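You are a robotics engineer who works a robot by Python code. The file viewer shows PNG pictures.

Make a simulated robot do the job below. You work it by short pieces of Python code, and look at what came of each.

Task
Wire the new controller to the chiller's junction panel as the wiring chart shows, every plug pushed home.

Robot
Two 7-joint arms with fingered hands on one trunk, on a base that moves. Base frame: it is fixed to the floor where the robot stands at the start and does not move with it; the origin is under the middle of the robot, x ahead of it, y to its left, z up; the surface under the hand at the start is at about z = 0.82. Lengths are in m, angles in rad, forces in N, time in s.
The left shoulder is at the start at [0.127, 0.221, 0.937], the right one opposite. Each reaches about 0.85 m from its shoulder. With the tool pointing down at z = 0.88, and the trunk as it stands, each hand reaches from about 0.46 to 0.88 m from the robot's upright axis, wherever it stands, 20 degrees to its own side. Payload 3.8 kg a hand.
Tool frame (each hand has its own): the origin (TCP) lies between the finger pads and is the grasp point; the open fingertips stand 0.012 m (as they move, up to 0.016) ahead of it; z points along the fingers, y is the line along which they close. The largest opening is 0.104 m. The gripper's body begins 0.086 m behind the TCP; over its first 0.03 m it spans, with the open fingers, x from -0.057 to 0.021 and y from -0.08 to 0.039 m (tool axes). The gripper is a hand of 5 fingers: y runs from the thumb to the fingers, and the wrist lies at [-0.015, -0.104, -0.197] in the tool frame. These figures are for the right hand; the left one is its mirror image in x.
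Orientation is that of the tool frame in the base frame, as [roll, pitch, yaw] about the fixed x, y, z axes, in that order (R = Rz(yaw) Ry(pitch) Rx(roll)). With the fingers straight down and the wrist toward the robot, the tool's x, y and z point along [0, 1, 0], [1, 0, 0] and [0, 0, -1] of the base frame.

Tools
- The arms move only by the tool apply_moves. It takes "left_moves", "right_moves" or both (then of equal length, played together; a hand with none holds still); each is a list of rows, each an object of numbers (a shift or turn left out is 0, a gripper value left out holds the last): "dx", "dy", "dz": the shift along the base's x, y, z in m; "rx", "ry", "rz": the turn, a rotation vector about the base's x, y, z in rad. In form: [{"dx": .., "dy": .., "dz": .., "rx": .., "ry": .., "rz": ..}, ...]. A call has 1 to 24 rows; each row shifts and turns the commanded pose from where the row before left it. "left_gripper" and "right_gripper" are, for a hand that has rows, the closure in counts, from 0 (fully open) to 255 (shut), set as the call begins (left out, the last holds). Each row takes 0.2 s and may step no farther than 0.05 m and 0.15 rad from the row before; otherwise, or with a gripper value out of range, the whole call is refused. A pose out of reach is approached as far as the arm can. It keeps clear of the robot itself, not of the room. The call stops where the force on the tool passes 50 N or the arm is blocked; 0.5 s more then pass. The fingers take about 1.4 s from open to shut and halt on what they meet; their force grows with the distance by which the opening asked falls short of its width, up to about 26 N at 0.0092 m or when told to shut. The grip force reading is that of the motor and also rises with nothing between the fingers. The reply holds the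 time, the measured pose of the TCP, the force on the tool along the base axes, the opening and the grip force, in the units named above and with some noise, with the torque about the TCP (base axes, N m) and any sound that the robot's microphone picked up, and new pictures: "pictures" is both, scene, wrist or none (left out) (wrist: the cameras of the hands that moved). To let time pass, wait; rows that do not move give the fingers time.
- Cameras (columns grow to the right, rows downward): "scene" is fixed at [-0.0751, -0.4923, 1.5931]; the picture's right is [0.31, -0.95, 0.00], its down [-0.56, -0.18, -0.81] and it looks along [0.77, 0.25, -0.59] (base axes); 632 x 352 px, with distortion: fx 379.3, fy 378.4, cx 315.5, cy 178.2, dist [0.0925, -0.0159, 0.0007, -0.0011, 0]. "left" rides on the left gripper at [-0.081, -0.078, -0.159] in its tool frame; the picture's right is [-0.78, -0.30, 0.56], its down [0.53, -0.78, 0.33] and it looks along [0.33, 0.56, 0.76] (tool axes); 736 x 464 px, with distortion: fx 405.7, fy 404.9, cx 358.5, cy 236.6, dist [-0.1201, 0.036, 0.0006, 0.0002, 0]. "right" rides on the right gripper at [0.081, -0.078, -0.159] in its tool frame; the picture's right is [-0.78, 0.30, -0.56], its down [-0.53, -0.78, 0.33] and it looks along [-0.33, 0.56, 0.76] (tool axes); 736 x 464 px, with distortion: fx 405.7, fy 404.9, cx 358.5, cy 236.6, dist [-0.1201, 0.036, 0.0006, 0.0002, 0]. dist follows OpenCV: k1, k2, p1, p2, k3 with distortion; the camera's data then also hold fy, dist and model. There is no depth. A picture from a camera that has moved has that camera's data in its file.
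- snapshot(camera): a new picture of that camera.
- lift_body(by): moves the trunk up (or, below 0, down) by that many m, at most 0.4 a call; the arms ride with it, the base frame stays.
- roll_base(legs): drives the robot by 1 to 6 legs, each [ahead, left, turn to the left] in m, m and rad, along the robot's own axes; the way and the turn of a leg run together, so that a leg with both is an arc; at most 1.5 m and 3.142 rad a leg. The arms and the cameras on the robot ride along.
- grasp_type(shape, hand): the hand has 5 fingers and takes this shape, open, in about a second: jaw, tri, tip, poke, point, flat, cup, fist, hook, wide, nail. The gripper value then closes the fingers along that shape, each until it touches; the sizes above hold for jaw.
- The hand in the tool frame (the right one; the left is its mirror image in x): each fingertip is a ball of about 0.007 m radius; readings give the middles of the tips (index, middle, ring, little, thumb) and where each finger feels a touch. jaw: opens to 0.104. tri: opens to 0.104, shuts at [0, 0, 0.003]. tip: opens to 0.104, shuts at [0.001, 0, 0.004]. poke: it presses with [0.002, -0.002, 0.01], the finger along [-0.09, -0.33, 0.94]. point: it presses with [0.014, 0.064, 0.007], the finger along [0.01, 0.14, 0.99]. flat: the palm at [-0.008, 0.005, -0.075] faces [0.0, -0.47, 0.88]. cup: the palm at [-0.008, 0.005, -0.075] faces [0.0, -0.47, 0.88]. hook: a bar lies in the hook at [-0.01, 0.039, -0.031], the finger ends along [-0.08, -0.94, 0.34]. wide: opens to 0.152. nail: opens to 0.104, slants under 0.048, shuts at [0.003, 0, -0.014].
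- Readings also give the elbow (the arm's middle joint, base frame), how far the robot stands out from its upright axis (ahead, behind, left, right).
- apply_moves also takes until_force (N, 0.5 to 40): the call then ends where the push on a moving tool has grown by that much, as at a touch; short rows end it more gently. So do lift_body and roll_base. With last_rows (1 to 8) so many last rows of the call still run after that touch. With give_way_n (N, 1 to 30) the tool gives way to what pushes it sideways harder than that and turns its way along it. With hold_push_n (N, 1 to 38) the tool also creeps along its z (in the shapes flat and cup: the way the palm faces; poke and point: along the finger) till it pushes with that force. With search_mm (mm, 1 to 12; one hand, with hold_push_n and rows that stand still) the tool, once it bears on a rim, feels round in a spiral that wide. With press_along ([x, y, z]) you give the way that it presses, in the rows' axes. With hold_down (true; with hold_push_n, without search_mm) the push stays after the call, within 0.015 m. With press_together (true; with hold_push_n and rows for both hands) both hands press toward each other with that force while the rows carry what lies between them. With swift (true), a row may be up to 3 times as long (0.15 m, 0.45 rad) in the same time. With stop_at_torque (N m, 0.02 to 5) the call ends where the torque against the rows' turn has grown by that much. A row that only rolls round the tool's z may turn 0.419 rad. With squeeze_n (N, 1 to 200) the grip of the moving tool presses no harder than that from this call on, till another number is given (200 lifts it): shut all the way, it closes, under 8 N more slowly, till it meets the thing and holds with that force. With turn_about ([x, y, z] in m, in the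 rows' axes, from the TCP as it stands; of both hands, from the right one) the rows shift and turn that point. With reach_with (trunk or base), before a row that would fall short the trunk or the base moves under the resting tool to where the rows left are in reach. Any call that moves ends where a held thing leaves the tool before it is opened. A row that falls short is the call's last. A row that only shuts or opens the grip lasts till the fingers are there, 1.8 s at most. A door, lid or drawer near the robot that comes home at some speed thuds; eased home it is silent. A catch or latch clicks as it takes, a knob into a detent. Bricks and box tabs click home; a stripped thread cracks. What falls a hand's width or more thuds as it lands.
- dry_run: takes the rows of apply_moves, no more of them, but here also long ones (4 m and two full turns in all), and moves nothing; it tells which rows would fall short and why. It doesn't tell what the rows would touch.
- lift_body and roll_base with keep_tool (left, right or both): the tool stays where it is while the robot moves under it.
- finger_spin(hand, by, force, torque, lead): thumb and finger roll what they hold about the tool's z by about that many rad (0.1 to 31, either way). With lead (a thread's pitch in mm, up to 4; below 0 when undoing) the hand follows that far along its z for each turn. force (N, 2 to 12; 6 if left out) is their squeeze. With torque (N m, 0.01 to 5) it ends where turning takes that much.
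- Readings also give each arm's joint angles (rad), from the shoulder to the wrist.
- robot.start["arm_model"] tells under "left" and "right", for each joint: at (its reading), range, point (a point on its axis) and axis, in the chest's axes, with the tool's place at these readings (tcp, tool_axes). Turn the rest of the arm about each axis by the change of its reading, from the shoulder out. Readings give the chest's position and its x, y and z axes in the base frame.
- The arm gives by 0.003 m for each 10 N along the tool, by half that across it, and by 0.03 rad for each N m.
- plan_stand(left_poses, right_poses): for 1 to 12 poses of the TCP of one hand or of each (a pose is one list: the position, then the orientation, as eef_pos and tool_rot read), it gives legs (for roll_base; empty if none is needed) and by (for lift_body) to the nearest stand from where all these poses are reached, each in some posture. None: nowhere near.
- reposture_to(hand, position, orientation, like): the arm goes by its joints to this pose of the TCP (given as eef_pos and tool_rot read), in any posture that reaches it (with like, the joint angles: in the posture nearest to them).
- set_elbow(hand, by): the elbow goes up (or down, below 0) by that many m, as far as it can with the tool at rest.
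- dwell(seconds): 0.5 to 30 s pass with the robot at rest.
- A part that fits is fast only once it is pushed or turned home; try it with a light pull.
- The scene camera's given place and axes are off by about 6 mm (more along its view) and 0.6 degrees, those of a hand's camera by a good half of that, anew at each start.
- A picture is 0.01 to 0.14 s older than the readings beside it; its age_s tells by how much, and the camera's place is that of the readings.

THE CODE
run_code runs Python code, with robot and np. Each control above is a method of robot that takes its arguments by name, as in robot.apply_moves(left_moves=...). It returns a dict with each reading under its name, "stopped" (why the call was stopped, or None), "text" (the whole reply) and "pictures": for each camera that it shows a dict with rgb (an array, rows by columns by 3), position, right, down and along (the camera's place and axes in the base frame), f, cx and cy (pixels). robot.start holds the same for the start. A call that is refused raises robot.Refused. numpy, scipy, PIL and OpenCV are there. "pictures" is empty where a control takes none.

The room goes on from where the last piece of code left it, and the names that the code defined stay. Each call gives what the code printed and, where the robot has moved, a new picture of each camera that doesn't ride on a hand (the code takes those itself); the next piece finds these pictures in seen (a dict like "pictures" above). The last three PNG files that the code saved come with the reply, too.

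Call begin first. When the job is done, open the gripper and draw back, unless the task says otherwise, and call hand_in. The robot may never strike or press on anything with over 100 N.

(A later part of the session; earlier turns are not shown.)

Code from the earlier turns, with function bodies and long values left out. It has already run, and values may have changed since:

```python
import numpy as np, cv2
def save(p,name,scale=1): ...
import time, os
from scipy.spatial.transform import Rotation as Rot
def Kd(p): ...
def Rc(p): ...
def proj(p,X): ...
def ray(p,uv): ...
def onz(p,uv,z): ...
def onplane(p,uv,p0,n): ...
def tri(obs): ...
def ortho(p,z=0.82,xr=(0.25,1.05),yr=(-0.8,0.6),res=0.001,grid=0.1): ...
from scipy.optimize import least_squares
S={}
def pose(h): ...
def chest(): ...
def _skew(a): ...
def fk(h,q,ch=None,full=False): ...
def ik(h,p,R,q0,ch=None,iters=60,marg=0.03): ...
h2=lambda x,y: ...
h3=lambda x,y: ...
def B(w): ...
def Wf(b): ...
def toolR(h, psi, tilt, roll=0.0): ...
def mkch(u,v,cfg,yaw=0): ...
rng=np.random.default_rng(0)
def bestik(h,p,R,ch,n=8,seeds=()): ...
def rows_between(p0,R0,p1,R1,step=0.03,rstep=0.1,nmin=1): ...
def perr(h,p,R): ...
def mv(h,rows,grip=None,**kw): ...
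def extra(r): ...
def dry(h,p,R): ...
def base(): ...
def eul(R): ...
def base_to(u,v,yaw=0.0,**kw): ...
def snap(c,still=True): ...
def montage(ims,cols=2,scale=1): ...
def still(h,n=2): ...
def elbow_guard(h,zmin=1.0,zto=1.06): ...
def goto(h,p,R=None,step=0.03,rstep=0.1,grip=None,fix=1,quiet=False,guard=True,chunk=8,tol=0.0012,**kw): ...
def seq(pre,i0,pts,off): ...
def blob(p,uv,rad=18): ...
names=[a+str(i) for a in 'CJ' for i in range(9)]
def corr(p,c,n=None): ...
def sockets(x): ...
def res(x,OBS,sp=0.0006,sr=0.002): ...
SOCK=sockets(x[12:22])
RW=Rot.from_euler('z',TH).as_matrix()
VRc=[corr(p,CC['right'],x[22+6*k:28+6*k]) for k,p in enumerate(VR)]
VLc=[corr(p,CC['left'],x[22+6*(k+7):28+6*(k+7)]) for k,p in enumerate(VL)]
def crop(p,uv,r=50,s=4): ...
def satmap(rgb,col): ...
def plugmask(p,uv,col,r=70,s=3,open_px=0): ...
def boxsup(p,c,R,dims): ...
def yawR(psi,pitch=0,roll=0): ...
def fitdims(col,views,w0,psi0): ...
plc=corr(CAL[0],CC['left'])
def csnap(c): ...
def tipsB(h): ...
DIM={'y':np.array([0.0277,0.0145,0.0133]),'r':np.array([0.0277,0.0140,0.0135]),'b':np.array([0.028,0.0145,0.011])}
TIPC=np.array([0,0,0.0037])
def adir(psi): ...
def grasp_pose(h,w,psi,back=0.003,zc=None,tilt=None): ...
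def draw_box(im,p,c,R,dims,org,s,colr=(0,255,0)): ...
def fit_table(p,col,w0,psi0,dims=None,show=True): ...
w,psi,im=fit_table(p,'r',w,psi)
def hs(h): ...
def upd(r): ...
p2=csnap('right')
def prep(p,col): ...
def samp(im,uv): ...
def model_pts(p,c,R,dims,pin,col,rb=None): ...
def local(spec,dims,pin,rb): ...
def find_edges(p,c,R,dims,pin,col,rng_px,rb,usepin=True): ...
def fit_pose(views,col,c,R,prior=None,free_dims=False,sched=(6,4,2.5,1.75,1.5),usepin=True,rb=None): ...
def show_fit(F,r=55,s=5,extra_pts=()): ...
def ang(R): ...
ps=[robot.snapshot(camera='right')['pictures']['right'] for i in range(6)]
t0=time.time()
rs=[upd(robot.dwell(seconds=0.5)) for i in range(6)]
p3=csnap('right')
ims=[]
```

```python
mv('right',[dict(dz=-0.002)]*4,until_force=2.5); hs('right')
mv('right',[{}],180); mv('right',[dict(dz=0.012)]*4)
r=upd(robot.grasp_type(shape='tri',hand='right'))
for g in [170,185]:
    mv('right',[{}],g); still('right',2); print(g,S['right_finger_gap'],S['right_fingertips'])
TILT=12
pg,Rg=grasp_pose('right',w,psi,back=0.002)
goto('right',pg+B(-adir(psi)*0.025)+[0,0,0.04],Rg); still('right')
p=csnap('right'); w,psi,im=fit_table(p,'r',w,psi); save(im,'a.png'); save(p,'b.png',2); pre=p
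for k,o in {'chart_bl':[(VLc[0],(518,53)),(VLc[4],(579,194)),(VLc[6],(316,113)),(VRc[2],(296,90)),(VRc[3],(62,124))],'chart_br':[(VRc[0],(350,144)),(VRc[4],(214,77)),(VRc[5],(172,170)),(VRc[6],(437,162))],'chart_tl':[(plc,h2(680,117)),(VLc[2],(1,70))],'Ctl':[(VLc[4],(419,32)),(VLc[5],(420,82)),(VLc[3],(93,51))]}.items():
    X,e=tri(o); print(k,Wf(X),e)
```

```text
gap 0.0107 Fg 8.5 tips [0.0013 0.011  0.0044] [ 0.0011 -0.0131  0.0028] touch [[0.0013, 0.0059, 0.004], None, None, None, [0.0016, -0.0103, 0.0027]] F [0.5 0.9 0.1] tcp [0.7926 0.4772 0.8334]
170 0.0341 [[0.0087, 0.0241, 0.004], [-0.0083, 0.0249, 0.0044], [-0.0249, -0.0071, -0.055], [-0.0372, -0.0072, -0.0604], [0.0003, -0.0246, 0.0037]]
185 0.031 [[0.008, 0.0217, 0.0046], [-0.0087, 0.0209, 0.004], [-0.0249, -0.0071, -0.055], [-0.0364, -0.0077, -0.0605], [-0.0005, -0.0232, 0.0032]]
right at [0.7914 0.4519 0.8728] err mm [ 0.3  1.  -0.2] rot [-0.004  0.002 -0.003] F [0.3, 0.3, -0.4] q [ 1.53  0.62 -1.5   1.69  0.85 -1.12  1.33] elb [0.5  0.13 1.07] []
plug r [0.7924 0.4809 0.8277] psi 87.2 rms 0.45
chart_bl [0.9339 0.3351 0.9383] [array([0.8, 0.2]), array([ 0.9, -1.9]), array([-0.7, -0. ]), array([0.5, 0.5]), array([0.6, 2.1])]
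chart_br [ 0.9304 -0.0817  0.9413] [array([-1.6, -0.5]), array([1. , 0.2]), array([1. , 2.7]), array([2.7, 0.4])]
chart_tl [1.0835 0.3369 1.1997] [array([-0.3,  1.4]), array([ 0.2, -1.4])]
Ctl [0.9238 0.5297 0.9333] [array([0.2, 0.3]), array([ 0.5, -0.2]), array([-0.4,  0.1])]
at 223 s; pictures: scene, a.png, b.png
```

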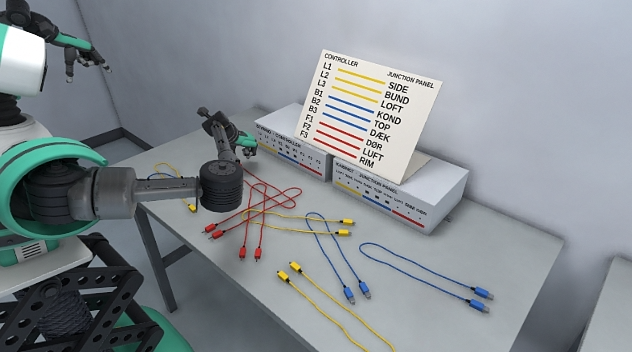

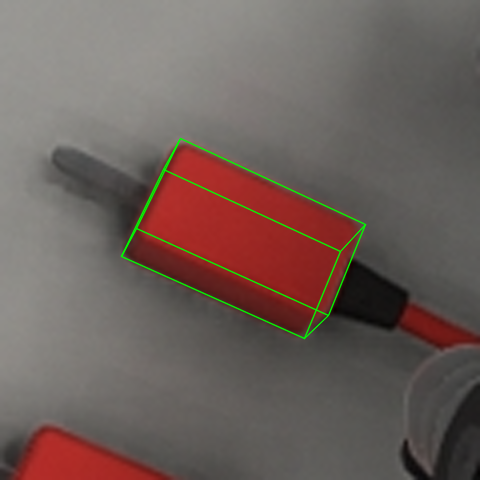

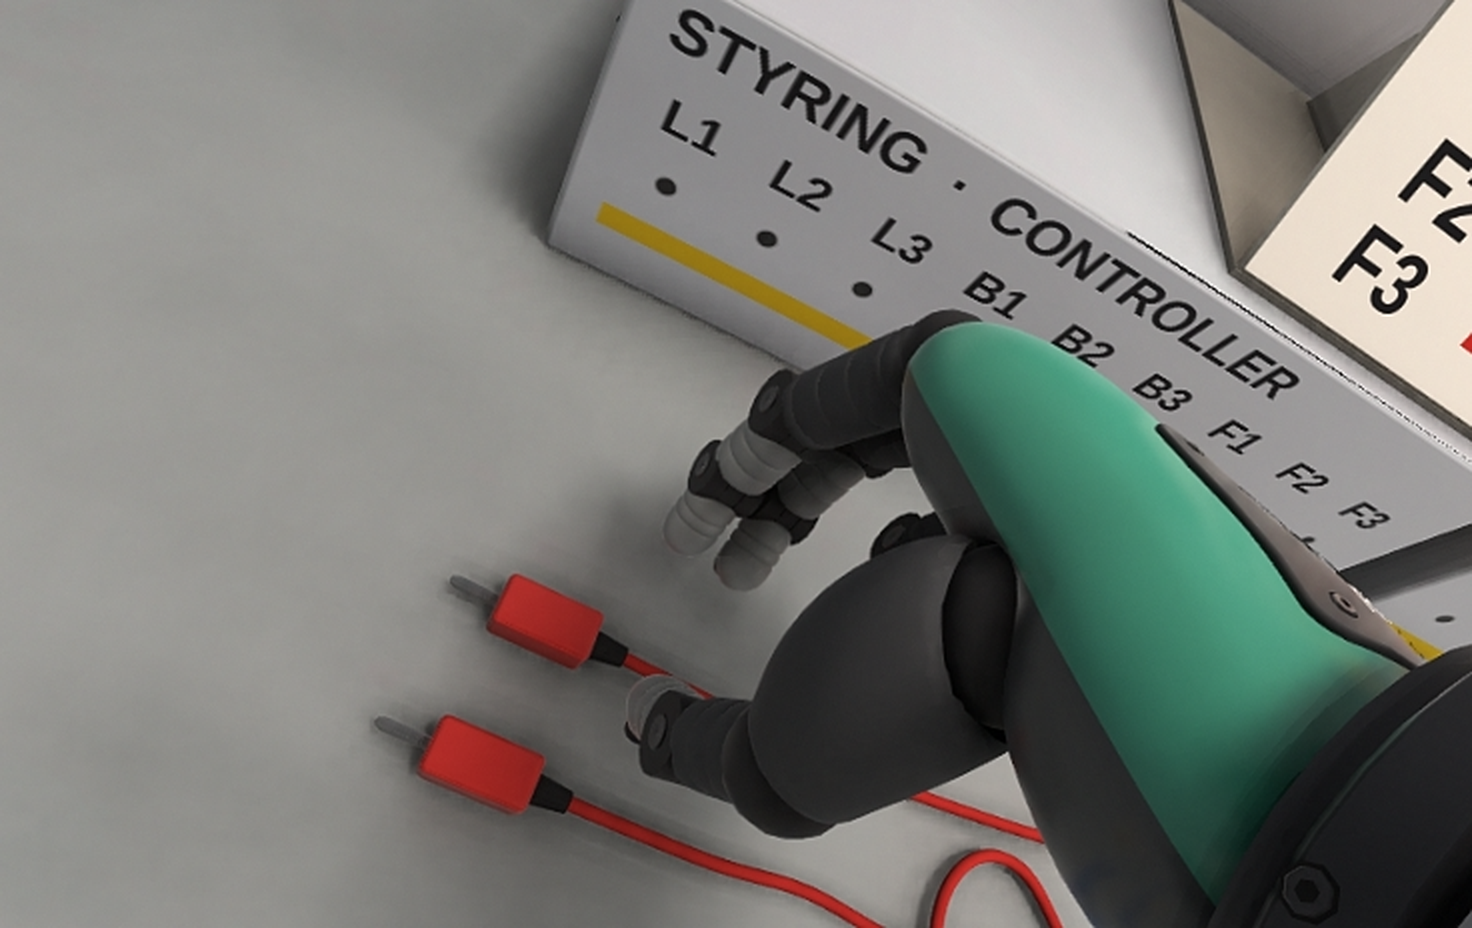

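```python
pg,Rg=grasp_pose('right',w,psi,back=0.002,zc=0.8295)
goto('right',pg+[0,0,0.018],Rg,quiet=True)
goto('right',pg+[0,0,0.004],Rg,step=0.008,tol=0.0006)
r=mv('right',[dict(dz=-0.001)]*8,until_force=2.0); print(r['stopped']); hs('right'); print(Wf(tipsB('right')))
p0=csnap('right')
mv('right',[dict(dz=0.0005)])
r=mv('right',[{}],255,squeeze_n=18); still('right',3); hs('right')
ims=[crop(p0,(330,300),60,3),crop(csnap('right'),(330,300),60,3)]
r=mv('right',[dict(dz=0.005)]*4)
for i in range(6):
    upd(robot.dwell(seconds=1.0)); hs('right'); p=csnap('right'); ims.append(crop(p,(330,300),60,3))
save(montage(ims,4),'a.png')
```

```text
right at [0.7925 0.4774 0.8363] err mm [-0.2  0.7  0.8] rot [-0.004  0.    -0.004] F [-1.0, -0.3, 0.6] q [ 1.48  0.53 -1.54  1.61  0.78 -1.07  1.36] elb [0.5  0.15 1.06] []
stopped in row 5 (right hand): the force on the tool changed by as much as was asked; the commanded pose now lies on the row's line, as far along as the tool got
gap 0.0305 Fg 0.0 tips [0.008  0.0217 0.0046] [-0.0005 -0.0232  0.0032] touch [None, [-0.0134, 0.0182, 0.0127], None, None, None] F [0.6 0.1 2.2] tcp [0.7929 0.4773 0.8343]
[[0.8149 0.4851 0.8315]
 [0.8134 0.4687 0.8286]
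 [0.7841 0.4417 0.8828]
 [0.783  0.4293 0.8857]
 [0.7697 0.4785 0.8311]]
gap 0.0102 Fg 17.3 tips [0.0079 0.0113 0.0034] [-0.0002 -0.0143  0.0026] touch [[0.0079, 0.0056, 0.0046], [-0.0085, 0.005, 0.0029], None, None, [-0.0008, -0.0092, 0.0027]] F [-0.   0.1  0.7] tcp [0.7936 0.4779 0.8342]
gap 0.0102 Fg 17.6 tips [0.0079 0.0113 0.0034] [-0.0002 -0.0143  0.0026] touch [[0.0077, 0.0059, 0.0041], [-0.0097, 0.006, 0.0034], None, None, [-0.0002, -0.0088, 0.0027]] F [-0.2  0.2  0.1] tcp [0.793  0.4792 0.8541]
gap 0.0102 Fg 17.9 tips [0.0079 0.0113 0.0034] [-0.0002 -0.0143  0.0026] touch [[0.0078, 0.0067, 0.0041], [-0.0089, 0.0056, 0.0033], None, None, [0.0, -0.01, 0.0033]] F [ 0.1 -0.1 -0.1] tcp [0.793  0.4792 0.8541]
gap 0.0101 Fg 18.1 tips [0.008  0.0101 0.0034] [-0.0014 -0.014   0.0019] touch [[0.0082, 0.0054, 0.0028], [-0.008, 0.006, 0.0041], None, None, [-0.0016, -0.0086, 0.0033]] F [-0.1 -0.2 -0.1] tcp [0.793  0.4792 0.8541]
gap 0.0108 Fg 17.7 tips [0.0085 0.0093 0.0025] [-0.0014 -0.014   0.0019] touch [[0.0078, 0.0058, 0.0032], [-0.0098, 0.0066, 0.0035], None, None, [-0.0012, -0.0084, 0.0013]] F [ 0.2 -0.1 -0.2] tcp [0.793  0.4792 0.8541]
gap 0.0108 Fg 17.7 tips [0.0085 0.0093 0.0025] [-0.0014 -0.014   0.0019] touch [[0.0088, 0.0062, 0.0026], [-0.0101, 0.0053, 0.0042], None, None, [-0.0006, -0.0084, 0.0022]] F [0.1 0.  0. ] tcp [0.793  0.4792 0.8541]
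gap 0.0108 Fg 17.6 tips [0.0085 0.0093 0.0025] [-0.0014 -0.014   0.0019] touch [[0.0078, 0.0051, 0.0033], [-0.0098, 0.006, 0.0042], None, None, [-0.0013, -0.0088, 0.0021]] F [-0.2  0.3 -0.3] tcp [0.793  0.4792 0.8541]
at 245 s; pictures: scene, a.png
```

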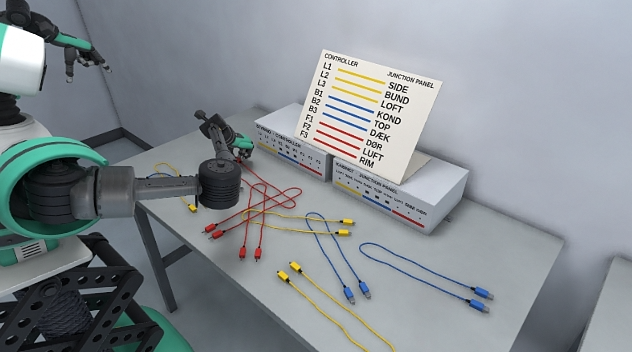

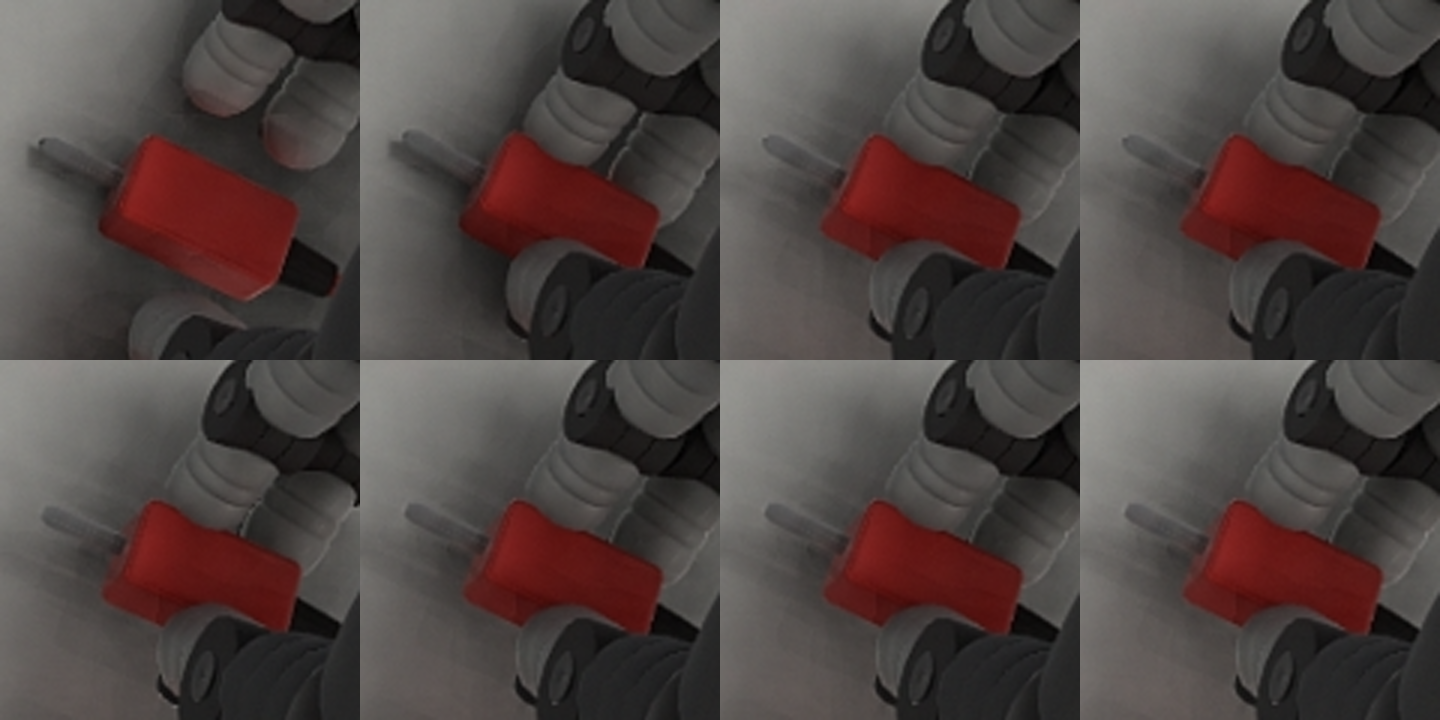

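```python
upd(robot.grasp_type(shape='tri',hand='left')); mv('left',[{}],185)
vs=Wf(SOCK['C8'])[1]
goto('right',B([0.79,0.46,0.90]),quiet=True)
goto('right',B([0.80,0.30,0.905]),toolR('right',25,TILT),step=0.02,rstep=0.08)
goto('right',B([0.85,vs,0.877]),toolR('right',0,TILT),step=0.02,rstep=0.08); hs('right')
goto('left',B([0.78,vs+0.44,0.96]),toolR('left',-105,0))
goto('left',B([0.83,vs+0.44,0.91]),toolR('left',-105,0)); still('left')
pr=csnap('right'); pl=csnap('left'); save(pr,'a.png',2); save(pl,'b.png',2)
```

```text
right at [0.7988 0.2998 0.9045] err mm [1.2 0.2 0.5] rot [-0.001  0.002 -0.002] F [0.3, -0.1, 0.3] q [ 1.57  0.66 -1.44  1.64  0.78 -1.75  2.09] elb [0.49 0.12 1.09] []
right at [0.8486 0.2123 0.8778] err mm [ 1.4  0.1 -0.8] rot [ 0.001 -0.003 -0.   ] F [1.0, -0.6, -0.6] q [ 1.55  0.54 -1.44  1.17  0.77 -1.76  2.2 ] elb [0.51 0.15 1.08] []
gap 0.0104 Fg 17.9 tips [0.0087 0.01   0.0026] [-0.0005 -0.0151  0.0017] touch [[0.0087, 0.0056, 0.0029], [-0.0079, 0.0046, 0.0026], None, None, [0.0001, -0.0099, 0.0025]] F [ 1.2 -0.2 -0.6] tcp [0.8486 0.2123 0.8778]
left at [0.7798 0.6522 0.961 ] err mm [ 0.2  0.3 -1. ] rot [ 0.005 -0.    -0.003] F [0.0, 0.1, -0.2] q [ 1.51  0.87 -1.2   1.79  1.09 -1.26  0.65] elb [0.46 0.92 1.09] []
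left at [0.83   0.6508 0.911 ] err mm [-0.   1.6 -1. ] rot [-0.004 -0.    -0.001] F [0.5, -0.6, -0.5] q [ 1.46  0.75 -1.26  1.55  1.04 -1.13  0.55] elb [0.48 0.9  1.08] []
at 265 s; pictures: scene, a.png, b.png
```

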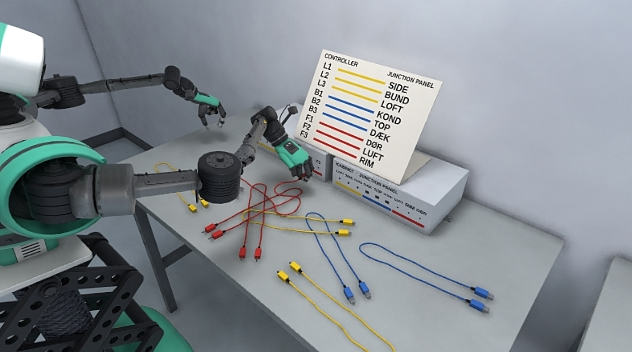

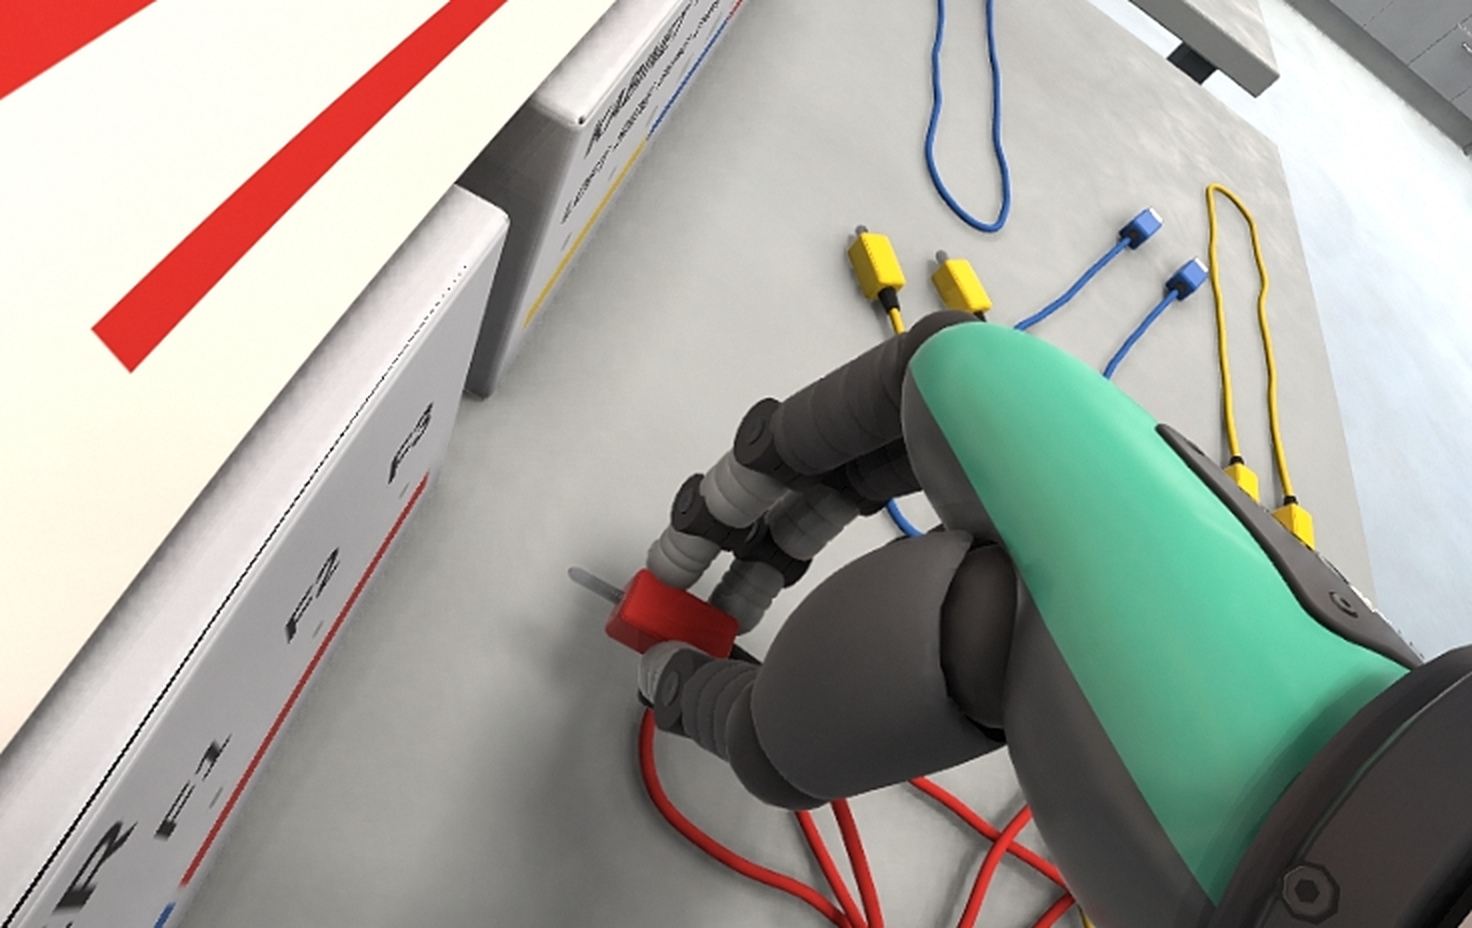

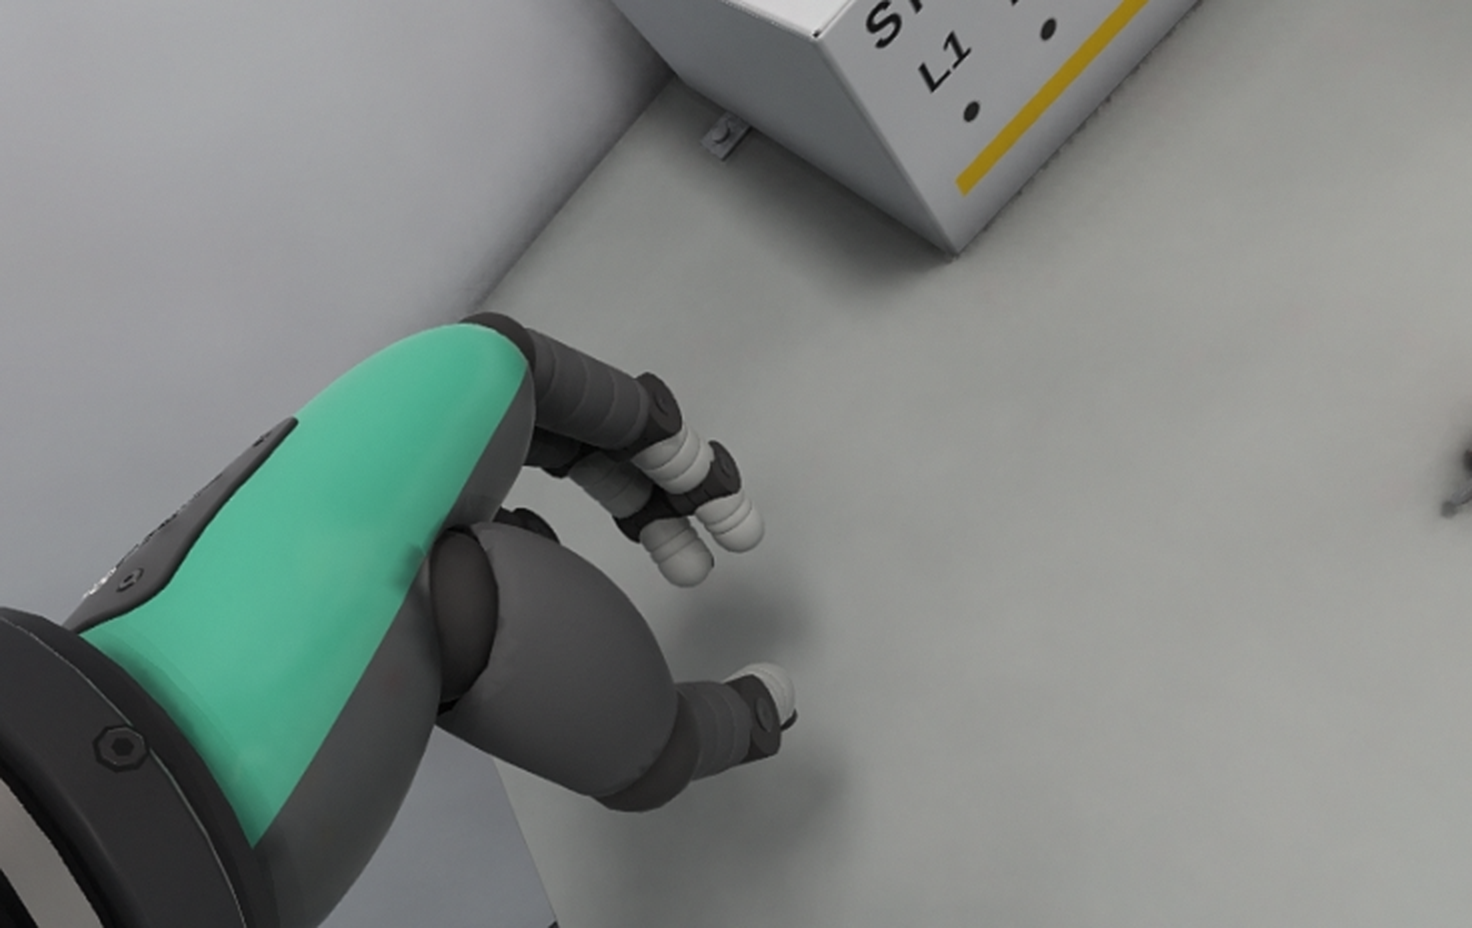

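```python
CAMT={'left':(np.array([-0.081,-0.078,-0.159]),np.array([[-0.78,-0.30,0.56],[0.53,-0.78,0.33],[0.33,0.56,0.76]]).T),'right':(np.array([0.081,-0.078,-0.159]),np.array([[-0.78,0.30,-0.56],[-0.53,-0.78,0.33],[-0.33,0.56,0.76]]).T)}
def vcam(h,p,R):
    t,Rt=CAMT[h]; Rr=R@Rt; q=dict(pl); q={k:pl[k] for k in('f','fy','cx','cy','dist')}; q['position']=p+R@t; q['right'],q['down'],q['along']=Rr.T; return q
def handpts(h):
    s=1 if h=='right' else -1
    return np.array([[s*x,y,z,r] for x,y,z,r in [(0.008,0.022,0.004,.01),(-0.008,0.022,0.004,.01),(0,-0.023,0.004,.012),(0.012,0.04,-0.04,.015),(-0.045,0.03,-0.05,.018),(0,-0.045,-0.04,.02),(0.0,0.0,-0.09,.03),(-0.04,0,-0.09,.03),(-0.015,-0.055,-0.13,.045),(-0.015,-0.104,-0.197,.06),(0.088,-0.09,-0.175,.035)]])
def clearance(h,p,R):
    H=handpts(h); X=Wf(p+H[:,:3]@R.T); r=H[:,3]
    dt=X[:,2]-0.82-r
    du=0.921-X[:,0]; dz=X[:,2]-0.935; dbox=np.where((du>0)&(dz>0),np.hypot(du,dz),np.maximum(du,dz))
    dch=np.where(dz>0,(0.932+(X[:,2]-0.939)*0.577-X[:,0])*0.866,1)
    return dt,np.minimum(dbox,dch)-r
tg=SOCK['C8']+B([-0.015,0,0]); best=[]
q0=np.array(S['left_joint angles'])
for it in range(6000):
    az=np.radians(rng.uniform(10,28)); el=np.radians(rng.uniform(12,30)); d=rng.uniform(0.33,0.42)
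    c=tg+B(d*np.array([-np.sin(az)*np.cos(el),np.cos(az)*np.cos(el),np.sin(el)]))
    px=np.array([rng.uniform(400,620),rng.uniform(70,330)]); 
    if px[0]<470 and px[1]>180: continue
    v=np.array([(px[0]-358)/405,(px[1]-236)/405,1]); v/=np.linalg.norm(v); vt=CAMT['left'][1]@v; vt/=np.linalg.norm(vt)
    dirw=(tg-c)/d; R=(Rot.from_rotvec(dirw*rng.uniform(-np.pi,np.pi))*Rot.align_vectors([dirw],[vt])[0]).as_matrix()
    p=c-R@CAMT['left'][0]; dt,dp=clearance('left',p,R)
    if dt.min()<0.06 or dp.min()<0.03: continue
    best.append((p,R,px,np.degrees([az,el]),d,dt.min(),dp.min()))
print(len(best)); out=[]
for b in best[:250]:
    q,e,mg,pts=ik('left',b[0],b[1],q0,iters=40)
    if e<0.002 and pts[3][2]>0.98: out.append((mg,q,pts[3],b))
out.sort(key=lambda t:-t[0])
for mg,q,el,b in out[:12]: print(round(mg,2),np.round(q,1),np.round(Wf(el),2),'tcp',np.round(Wf(b[0]-SOCK['C8']),3),'z',np.round(Wf(b[1][:,2]),2),'y',np.round(Wf(b[1][:,1]),2),b[2].round(),b[3].round(),np.round(b[4:],3))
```

```text
1771
0.92 [ 1.5  0.5 -1.5  1.3  0.4  0.3  0.1] [0.51 0.84 1.08] tcp [-0.037  0.226  0.144] z [ 0.83 -0.45 -0.32] y [-0.26 -0.83  0.49] [610. 121.] [27. 14.] [0.39  0.101 0.053]
0.89 [ 1.7  0.5 -1.7  1.5 -0.4  0.1 -0.4] [0.52 0.84 1.11] tcp [-0.086  0.176  0.168] z [ 0.78 -0.57  0.26] y [-0.32 -0.72 -0.62] [443.  83.] [20. 17.] [0.394 0.129 0.111]
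0.89 [ 1.6  0.5 -1.4  1.4  1.7 -0.4 -1.5] [0.52 0.83 1.09] tcp [-0.045  0.228  0.132] z [ 0.84 -0.28 -0.47] y [-0.29 -0.96  0.04] [448. 119.] [27. 18.] [0.419 0.149 0.059]
0.89 [ 1.7  0.5 -1.7  1.3  0.1  0.6 -0.2] [0.51 0.84 1.12] tcp [-0.069  0.219  0.178] z [ 0.77 -0.64 -0.03] y [-0.64 -0.77 -0.03] [581. 124.] [18. 14.] [0.417 0.114 0.097]
0.88 [ 1.6  0.5 -1.6  1.5 -0.1  0.1 -0.2] [0.52 0.83 1.1 ] tcp [-0.077  0.172  0.16 ] z [ 0.88 -0.47  0.03] y [-0.45 -0.87 -0.21] [520.  98.] [26. 14.] [0.375 0.104 0.1  ]
0.83 [ 1.7  0.6 -1.7  1.7 -0.  -0.1 -0.4] [0.51 0.86 1.12] tcp [-0.084  0.214  0.15 ] z [ 0.91 -0.39  0.11] y [-0.31 -0.85 -0.43] [427.  97.] [24. 13.] [0.419 0.108 0.1  ]
0.83 [ 1.8  0.4 -1.7  1.5  1.2 -0.3 -1.2] [0.53 0.81 1.16] tcp [-0.051  0.195  0.176] z [ 0.96 -0.24 -0.17] y [-0.29 -0.88 -0.37] [422.  80.] [27. 23.] [0.408 0.175 0.091]
0.82 [ 1.7  0.5 -1.7  1.6 -0.5 -0.1 -0.3] [0.52 0.82 1.11] tcp [-0.116  0.144  0.155] z [ 0.75 -0.59  0.3 ] y [-0.27 -0.69 -0.68] [470.  96.] [25. 16.] [0.374 0.12  0.125]
0.81 [ 1.7  0.4 -1.5  1.4  1.7 -0.4 -1.5] [0.53 0.81 1.13] tcp [-0.047  0.19   0.201] z [ 0.89 -0.3  -0.34] y [-0.35 -0.93 -0.1 ] [515.  90.] [28. 27.] [0.413 0.203 0.095]
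0.78 [ 1.6  0.4 -1.8  1.1  0.6  0.6  0.4] [0.52 0.82 1.09] tcp [-0.046  0.225  0.115] z [ 0.6  -0.67 -0.45] y [-0.19 -0.66  0.72] [579. 239.] [26. 12.] [0.404 0.098 0.038]
0.77 [ 1.4  0.4 -1.2  1.2  1.8 -0.7 -2. ] [0.52 0.8  1.06] tcp [-0.036  0.222  0.115] z [ 0.82 -0.37 -0.44] y [-0.47 -0.87 -0.14] [403. 156.] [21. 17.] [0.419 0.142 0.041]
0.77 [ 1.7  0.4 -1.8  1.6 -0.5  0.1 -0.4] [0.53 0.81 1.12] tcp [-0.127  0.125  0.138] z [ 0.67 -0.69  0.26] y [-0.31 -0.58 -0.76] [494. 129.] [24. 17.] [0.361 0.124 0.126]
at 265 s; pictures: none, as the robot has not moved
```

```python
Rn=toolR('left',-90,0); best=[]
for it in range(20000):
    az=np.radians(rng.uniform(12,26)); el=np.radians(rng.uniform(15,30)); d=rng.uniform(0.33,0.40)
    c=tg+B(d*np.array([-np.sin(az)*np.cos(el),np.cos(az)*np.cos(el),np.sin(el)]))
    px=np.array([rng.uniform(400,620),rng.uniform(70,330)]); 
    if px[0]<470 and px[1]>180: continue
    v=np.array([(px[0]-358)/405,(px[1]-236)/405,1]); v/=np.linalg.norm(v); vt=CAMT['left'][1]@v; vt/=np.linalg.norm(vt)
    dirw=(tg-c)/d; R=(Rot.from_rotvec(dirw*rng.uniform(-np.pi,np.pi))*Rot.align_vectors([dirw],[vt])[0]).as_matrix()
    p=c-R@CAMT['left'][0]; dt,dp=clearance('left',p,R)
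    if dt.min()<0.085 or dp.min()<0.035: continue
    best.append((p,R,px,np.degrees([az,el]),d,dt.min(),dp.min(),Rot.from_matrix(R@Rn.T).magnitude()))
best.sort(key=lambda b:b[-1]); out=[]
for b in best[:14]:
    q,e,mg,pts=ik('left',b[0],b[1],q0,iters=40); out.append(b)
    print(round(e,3),round(mg,2),np.round(q,1),np.round(Wf(pts[3]),2),'tcp',np.round(Wf(b[0]-SOCK['C8']),3),'z',np.round(Wf(b[1][:,2]),2),'y',np.round(Wf(b[1][:,1]),2),b[2].round(),b[3].round(),np.round(b[4:],3))
```

```text
0.0 0.43 [ 1.4  0.  -0.8  0.7  1.8 -1.  -1.2] [0.53 0.7  1.05] tcp [-0.043  0.176  0.113] z [ 0.16 -0.58 -0.8 ] y [ 0.22 -0.77  0.61] [472. 275.] [26. 29.] [0.391 0.134 0.044 1.427]
0.0 0.4 [ 1.4 -0.  -0.7  0.6  1.9 -0.9 -1.3] [0.53 0.7  1.05] tcp [-0.024  0.168  0.121] z [ 0.27 -0.63 -0.73] y [ 0.21 -0.71  0.68] [525. 287.] [26. 29.] [0.375 0.141 0.035 1.434]
0.0 0.42 [ 1.3  0.  -0.7  0.7  1.9 -0.8 -1.3] [0.53 0.7  1.04] tcp [-0.012  0.174  0.141] z [ 0.35 -0.65 -0.68] y [ 0.2  -0.65  0.73] [579. 301.] [26. 29.] [0.377 0.16  0.037 1.436]
0.0 0.41 [ 1.4  0.  -0.8  0.6  1.8 -1.  -1.2] [0.53 0.7  1.06] tcp [-0.033  0.183  0.12 ] z [ 0.21 -0.56 -0.8 ] y [ 0.18 -0.78  0.6 ] [491. 265.] [24. 30.] [0.395 0.142 0.041 1.449]
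0.0 0.41 [ 1.3  0.  -0.6  0.7  1.9 -0.9 -1.3] [0.52 0.7  1.02] tcp [-0.036  0.176  0.12 ] z [ 0.2  -0.74 -0.64] y [ 0.27 -0.59  0.76] [512. 328.] [26. 26.] [0.387 0.139 0.039 1.451]
0.0 0.46 [ 1.2  0.1 -0.6  0.8  1.9 -0.9 -1.3] [0.52 0.72 1.01] tcp [-0.047  0.188  0.107] z [ 0.19 -0.7  -0.68] y [ 0.21 -0.65  0.73] [487. 299.] [26. 24.] [0.397 0.127 0.044 1.483]
0.0 0.46 [ 1.4  0.1 -0.8  0.7  1.8 -1.  -1.3] [0.53 0.71 1.04] tcp [-0.039  0.186  0.11 ] z [ 0.24 -0.57 -0.79] y [ 0.12 -0.79  0.61] [481. 258.] [25. 27.] [0.394 0.131 0.038 1.494]
0.0 0.5 [ 1.5  0.1 -0.9  0.8  1.8 -0.8 -1.3] [0.54 0.72 1.07] tcp [-0.017  0.19   0.13 ] z [ 0.42 -0.41 -0.81] y [ 0.06 -0.88  0.48] [518. 201.] [26. 30.] [0.389 0.154 0.036 1.514]
0.0 0.39 [ 1.4 -0.  -0.6  0.6  1.9 -1.  -1.3] [0.53 0.7  1.05] tcp [-0.048  0.171  0.135] z [ 0.14 -0.68 -0.72] y [ 0.17 -0.69  0.7 ] [484. 328.] [25. 29.] [0.4   0.155 0.058 1.518]
0.0 0.48 [ 1.2  0.1 -0.6  0.9  1.9 -0.8 -1.6] [0.52 0.72 1.01] tcp [-0.016  0.189  0.14 ] z [ 0.49 -0.64 -0.59] y [ 0.01 -0.68  0.74] [604. 267.] [26. 23.] [0.379 0.16  0.036 1.589]
0.0 0.28 [ 1.4 -0.1 -0.6  0.5  1.9 -0.9 -1.7] [0.53 0.67 1.06] tcp [-0.017  0.146  0.141] z [ 0.37 -0.69 -0.62] y [ 0.03 -0.66  0.75] [576. 326.] [26. 27.] [0.355 0.16  0.038 1.599]
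0.0 0.46 [ 1.2  0.1 -0.6  0.8  1.9 -0.9 -1.5] [0.52 0.72 1.01] tcp [-0.026  0.189  0.143] z [ 0.42 -0.68 -0.61] y [ 0.01 -0.66  0.75] [581. 295.] [25. 24.] [0.39  0.162 0.046 1.601]
0.016 0.32 [ 1.5 -0.1 -0.5  0.4  1.9 -1.1 -1.5] [0.53 0.68 1.08] tcp [-0.021  0.18   0.14 ] z [ 0.17 -0.72 -0.67] y [ 0.09 -0.67  0.74] [523. 328.] [20. 28.] [0.398 0.159 0.042 1.603]
0.0 0.4 [ 1.4 -0.  -0.6  0.6  1.9 -1.  -1.6] [0.53 0.7  1.04] tcp [-0.026  0.181  0.147] z [ 0.34 -0.68 -0.64] y [ 0.   -0.69  0.73] [561. 307.] [24. 26.] [0.393 0.167 0.048 1.622]
at 265 s; pictures: none, as the robot has not moved
```

```python
OBS_R=RW.T@out[1][1]; OBS_P=Wf(out[1][0]-SOCK['C8'])+np.array([-0.015,0.08,0.0])
goto('left',B([0.80,vs+0.40,1.0]),quiet=True)
goto('left',SOCK['C8']+B(OBS_P),RW@OBS_R); still('left')
pr=csnap('right'); pl=csnap('left'); save(pl,'b.png',2); hs('right')
```

```text
left at [0.8821 0.4596 0.9928] err mm [ 0.1  1.1 -1. ] rot [ 0.006  0.    -0.003] F [-0.4, 0.2, -0.3] q [ 1.28  0.27 -0.77  0.95  1.96 -0.88 -1.2 ] elb [0.52 0.78 1.02] []
gap 0.0098 Fg 17.6 tips [0.0088 0.011  0.003 ] [ 0.0012 -0.0146  0.0031] touch [[0.0091, 0.0056, 0.0032], [-0.0055, 0.0061, 0.0049], None, None, [0.0017, -0.0089, 0.0028]] F [0.2 0.5 0.3] tcp [0.8491 0.2116 0.8793]
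at 275 s; pictures: scene, b.png
```

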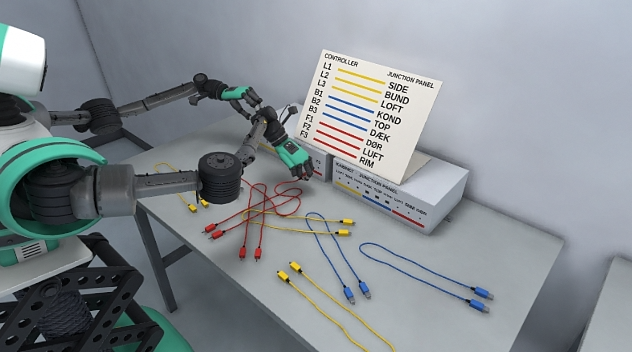

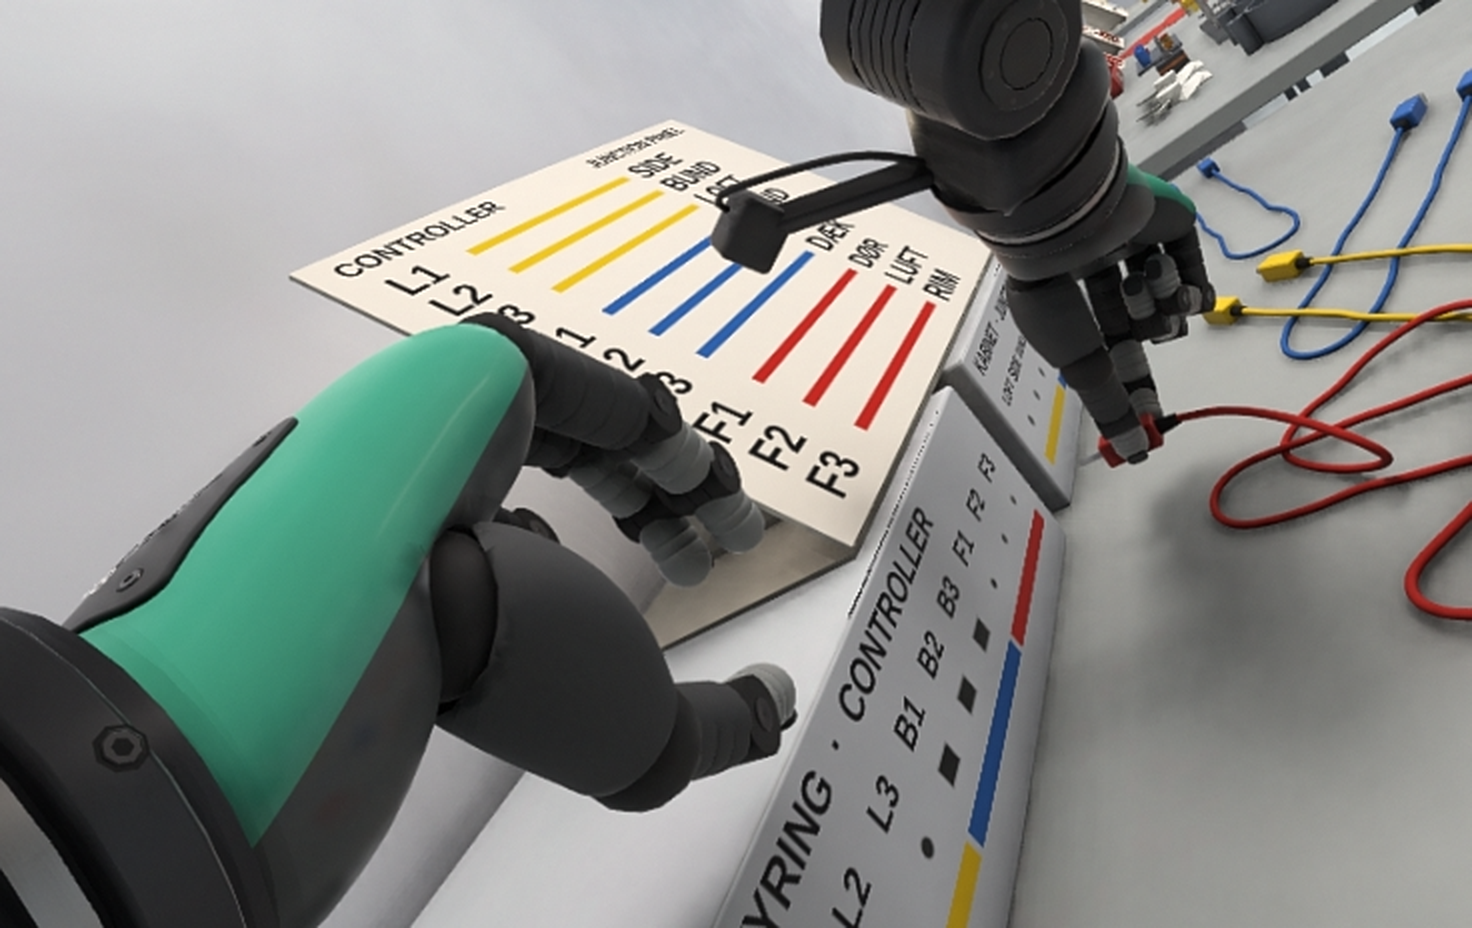

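```python
def inhand_guess(h,tilt=None,back=0.002,dz=-0.003):
    p,R=pose(h); t=np.radians(TILT if tilt is None else tilt); s=1 if h=='right' else -1
    a=np.array([s*np.cos(t),0,np.sin(t)]); up=np.array([s*np.sin(t),0,-np.cos(t)]); Rp=np.array([a,np.cross(up,a),up]).T
    tc=S.get(h+'_touch'); y=-0.001
    if tc and tc[0] and tc[4]: y=((tc[0][1]+(tc[1] or tc[0])[1])/2+tc[4][1])/2
    c=TIPC+a*back+up*dz+np.array([0,y,0])
    return p+R@c,R@Rp
def align_sockets(p,keys=None,verbose=True):
    d={}
    for k in (keys or names):
        uv=proj(p,SOCK[k])[0]
        if not(8<uv[0]<728 and 8<uv[1]<456): continue
        b=blob(p,uv)
        if b is not None and np.linalg.norm(b-uv)<3: d[k]=b
    if len(d)<2: 
        if verbose: print('align: too few',list(d))
        return p
    X=np.array([SOCK[k] for k in d]); U=np.array(list(d.values()))
    f=lambda n: np.r_[((proj(corr(p,np.zeros(6),n),X)-U)/0.3).ravel(),n[:3]/0.0008,n[3:]/0.0015]
    so=least_squares(f,np.zeros(6),x_scale=0.001,loss='soft_l1')
    if verbose: print('align',list(d),'before',np.round((proj(p,X)-U).mean(0),2),'shift',np.round(Wf(so.x[:3])*1e3,2),np.round(so.x[3:]*1e3,1),'rms',np.sqrt(np.mean(so.fun[:-6]**2)).round(2))
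    return corr(p,np.zeros(6),so.x)
def tipof(F): return F['c']+F['R'][:,0]*(F['dims'][0]/2+F['pin'][0])
def rep(F,name=''): print(name,'c',Wf(F['c']),'rpy',ang(F['R']),'tip',Wf(tipof(F)),'n',F['n'],F['inl'],'med %.2f'%F['med'],'sd',np.round(F['sd'][:6]*[1,1,1,1.7,1.7,1.7],2))
DIM['r']=np.array([0.0277,0.0145,0.0135]); DIM['y']=np.array([0.0277,0.0145,0.0135])
pla=align_sockets(pl)
c0,R0=inhand_guess('right'); print(Wf(c0),ang(R0))
def mkprior(h,c0,R0,sy=0.5,sz=1.5,sa=3,sr=(4,6,5)):
    def pr_(c,R):
        d=(c-c0)@R0*1e3; r=np.degrees(Rot.from_matrix(R0.T@R).as_rotvec())
        return np.r_[d[0]/sa,d[1]/sy,d[2]/sz,r/np.array(sr)]
    return pr_
F1=fit_pose([pr],'r',c0,R0,mkprior('right',c0,R0),sched=(8,6,4,2.5,2,1.5)); rep(F1,'one')
F2=fit_pose([pr,pla],'r',F1['c'],F1['R'],mkprior('right',c0,R0,2,3),sched=(4,3,2.5,2,1.5)); rep(F2,'two')
F1b=dict(F1); F1b['views']=[pr,pla]; F1b['E']=[F1['E'][0],(None,[],None)]
a=show_fit(F1b,50,6); b=show_fit(F2,50,6)
a[1]=show_fit(F1b,25,12)[1]; b[1]=show_fit(F2,25,12)[1]
save(montage(a+b,2),'a.png')
```

```text
align ['C2', 'C3', 'C4', 'C5', 'C6', 'C7', 'C8', 'J0', 'J1', 'J2'] before [-0.99 -1.19] shift [ 0.21 -0.62  1.12] [-0.3 -0.4  0.2] rms 0.29
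[0.8518 0.2131 0.8727] [-0.2 -0.  -0. ]
one c [0.8535 0.2136 0.8706] rpy [ 0.7 -0.5 -0.8] tip [0.8813 0.2132 0.8708] n 58 50 med 0.47 sd [0.28 0.21 0.64 1.16 3.   1.44]
two c [0.8538 0.214  0.8715] rpy [ 1.2 -4.7  0.9] tip [0.8815 0.2144 0.8738] n 119 93 med 0.68 sd [0.09 0.13 0.23 1.16 0.79 0.56]
at 275 s; pictures: a.png
```

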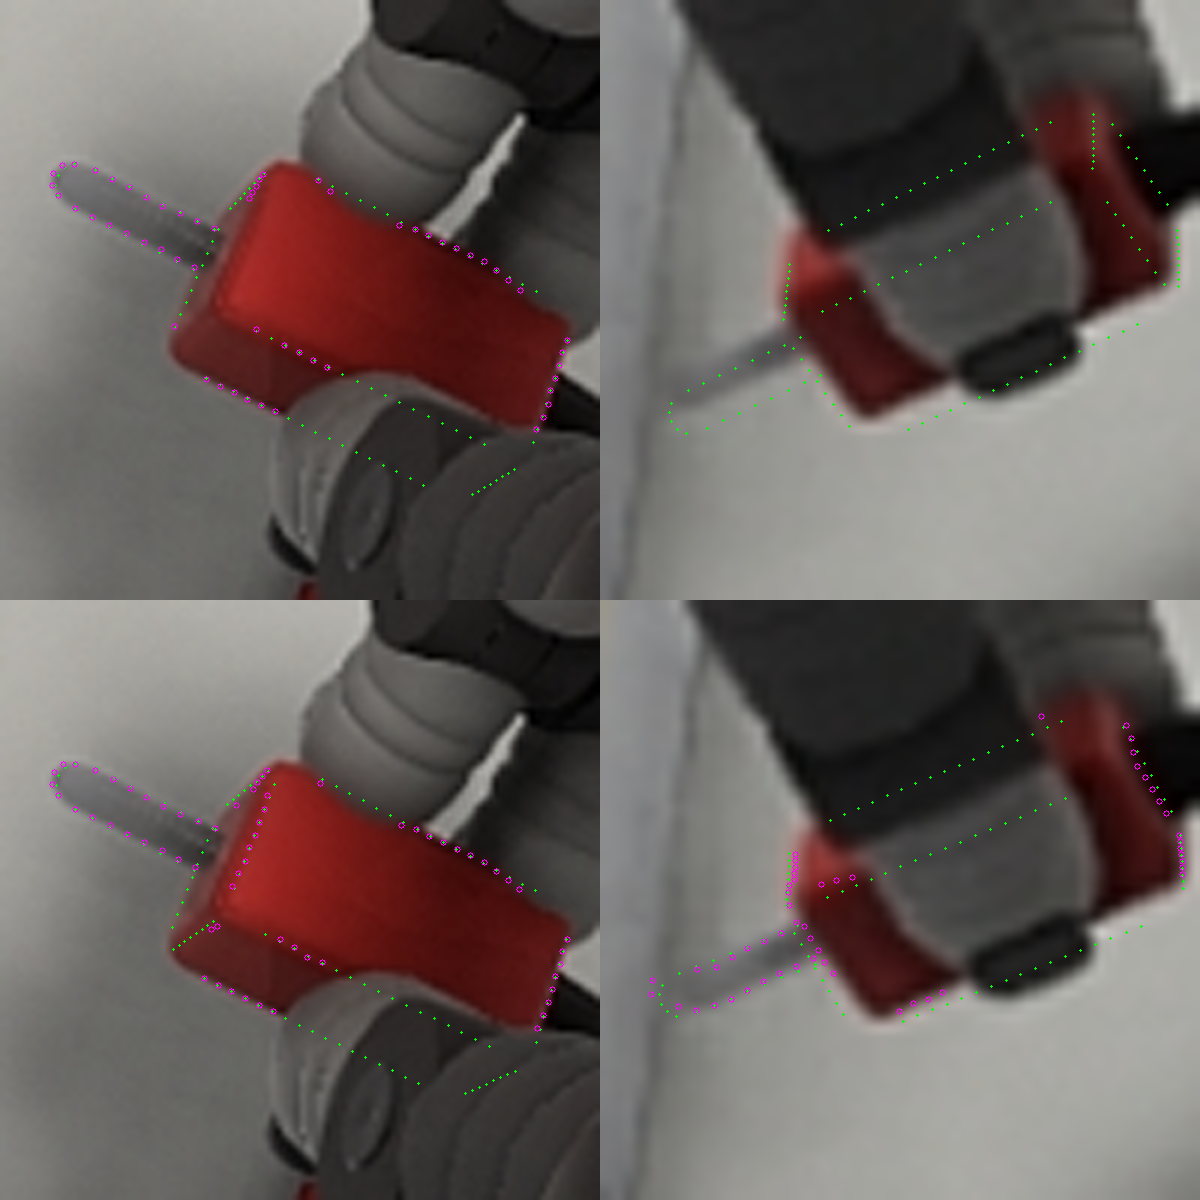

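```python
def tilt_of(h,R): return np.degrees(np.arctan2(Wf(R[:,2])[0],-R[2,2]))
def lineup(h,F,key,stand,mintilt=10.0,maxtilt=24,rollfix=1.0,off=(0,0)):
    p,R=pose(h); e=np.radians(ang(F['R'])); t=tilt_of(h,R)
    # pitch<0 = nose up; correcting lowers the hand's tilt
    want=np.clip(t+np.degrees(e[1]),mintilt,maxtilt); resid=e[1]-np.radians(want-t)
    roll=(e[0]+np.pi/4)%(np.pi/2)-np.pi/4 if F['col']!='b' else (e[0]+np.pi/2)%np.pi-np.pi/2
    Rt=RW@Rot.from_euler('xyz',[e[0]-roll*rollfix,resid,0]).as_matrix(); D=Rt@F['R'].T
    tip=tipof(F); tgt=SOCK[key]+B([-stand,off[0],off[1]])
    return tgt+D@(p-tip),D@R,D
def measure(h,col,prev=None,show=True,keys=None):
    o='left' if h=='right' else 'right'
    a=csnap(h); b=align_sockets(csnap(o),keys)
    p,R=pose(h)
    if prev is None:
        c0,R0=inhand_guess(h); F=fit_pose([a],col,c0,R0,mkprior(h,c0,R0),sched=(8,6,4,2.5,2))
        F=fit_pose([a,b],col,F['c'],F['R'],mkprior(h,c0,R0,2,3),sched=(4,3,2.5,2,1.5))
    else:
        c0=p+R@prev['ct']; R0=R@prev['Rt']
        F=fit_pose([a,b],col,c0,R0,mkprior(h,c0,R0,2,2,2,(4,4,4)),sched=(4,3,2.5,2,1.5))
    F['ct']=R.T@(F['c']-p); F['Rt']=R.T@F['R']; rep(F); print('  in tool',F['ct']*1e3,'tilt %.1f'%tilt_of(h,R))
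    return F
def showm(F,key,name='a.png'):
    A=dict(F); A['views']=F['views'][:1]; A['E']=F['E'][:1]; Bq=dict(F); Bq['views']=F['views'][1:]; Bq['E']=F['E'][1:]
    save(montage(show_fit(A,60,4,[SOCK[key]])+show_fit(Bq,30,8,[SOCK[key]]),2),name)
pt,Rt,D=lineup('right',F2,'C8',0.010); print(Wf(pt),tilt_of('right',Rt))
p,R=pose('right'); F2['ct']=R.T@(F2['c']-p); F2['Rt']=R.T@F2['R']
goto('right',pt,Rt,step=0.006,tol=0.0006); still('right')
F=measure('right','r',F2); showm(F,'C8'); print(Wf(tipof(F)-SOCK['C8'])*1e3); save(montage(F['views']),'b.png'); hs('right')
```

```text
[0.8788 0.2102 0.8776] 10.012194930137928
right at [0.8805 0.2103 0.8768] err mm [-1.7 -0.   0.8] rot [-0.003 -0.003  0.003] F [0.5, -0.1, 0.1] q [ 1.58  0.36 -1.44  0.84  0.75 -1.71  2.08] elb [0.53 0.2  1.09] []
align ['C2', 'C3', 'C4', 'C5', 'C6', 'C7', 'C8'] before [-1.06 -1.38] shift [ 0.2  -0.33  1.09] [-0.7 -0.3 -0.2] rms 0.2
 c [0.8845 0.2124 0.8709] rpy [ 3.8  2.1 -4. ] tip [0.9122 0.2105 0.8699] n 99 74 med 0.83 sd [0.11 0.12 0.2  1.36 1.13 0.74]
  in tool [ 3.1557 -2.5596  6.7511] tilt 9.8
[-8.8201 -1.9302 -0.966 ]
gap 0.0098 Fg 17.9 tips [0.0088 0.011  0.003 ] [ 0.0017 -0.013   0.0031] touch [[0.0096, 0.0061, 0.0025], [-0.0063, 0.006, 0.0051], None, None, [0.0015, -0.0092, 0.0033]] F [ 0.2  0.2 -0.1] tcp [0.8802 0.2101 0.8771]
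at 280 s; pictures: scene, a.png, b.png
```

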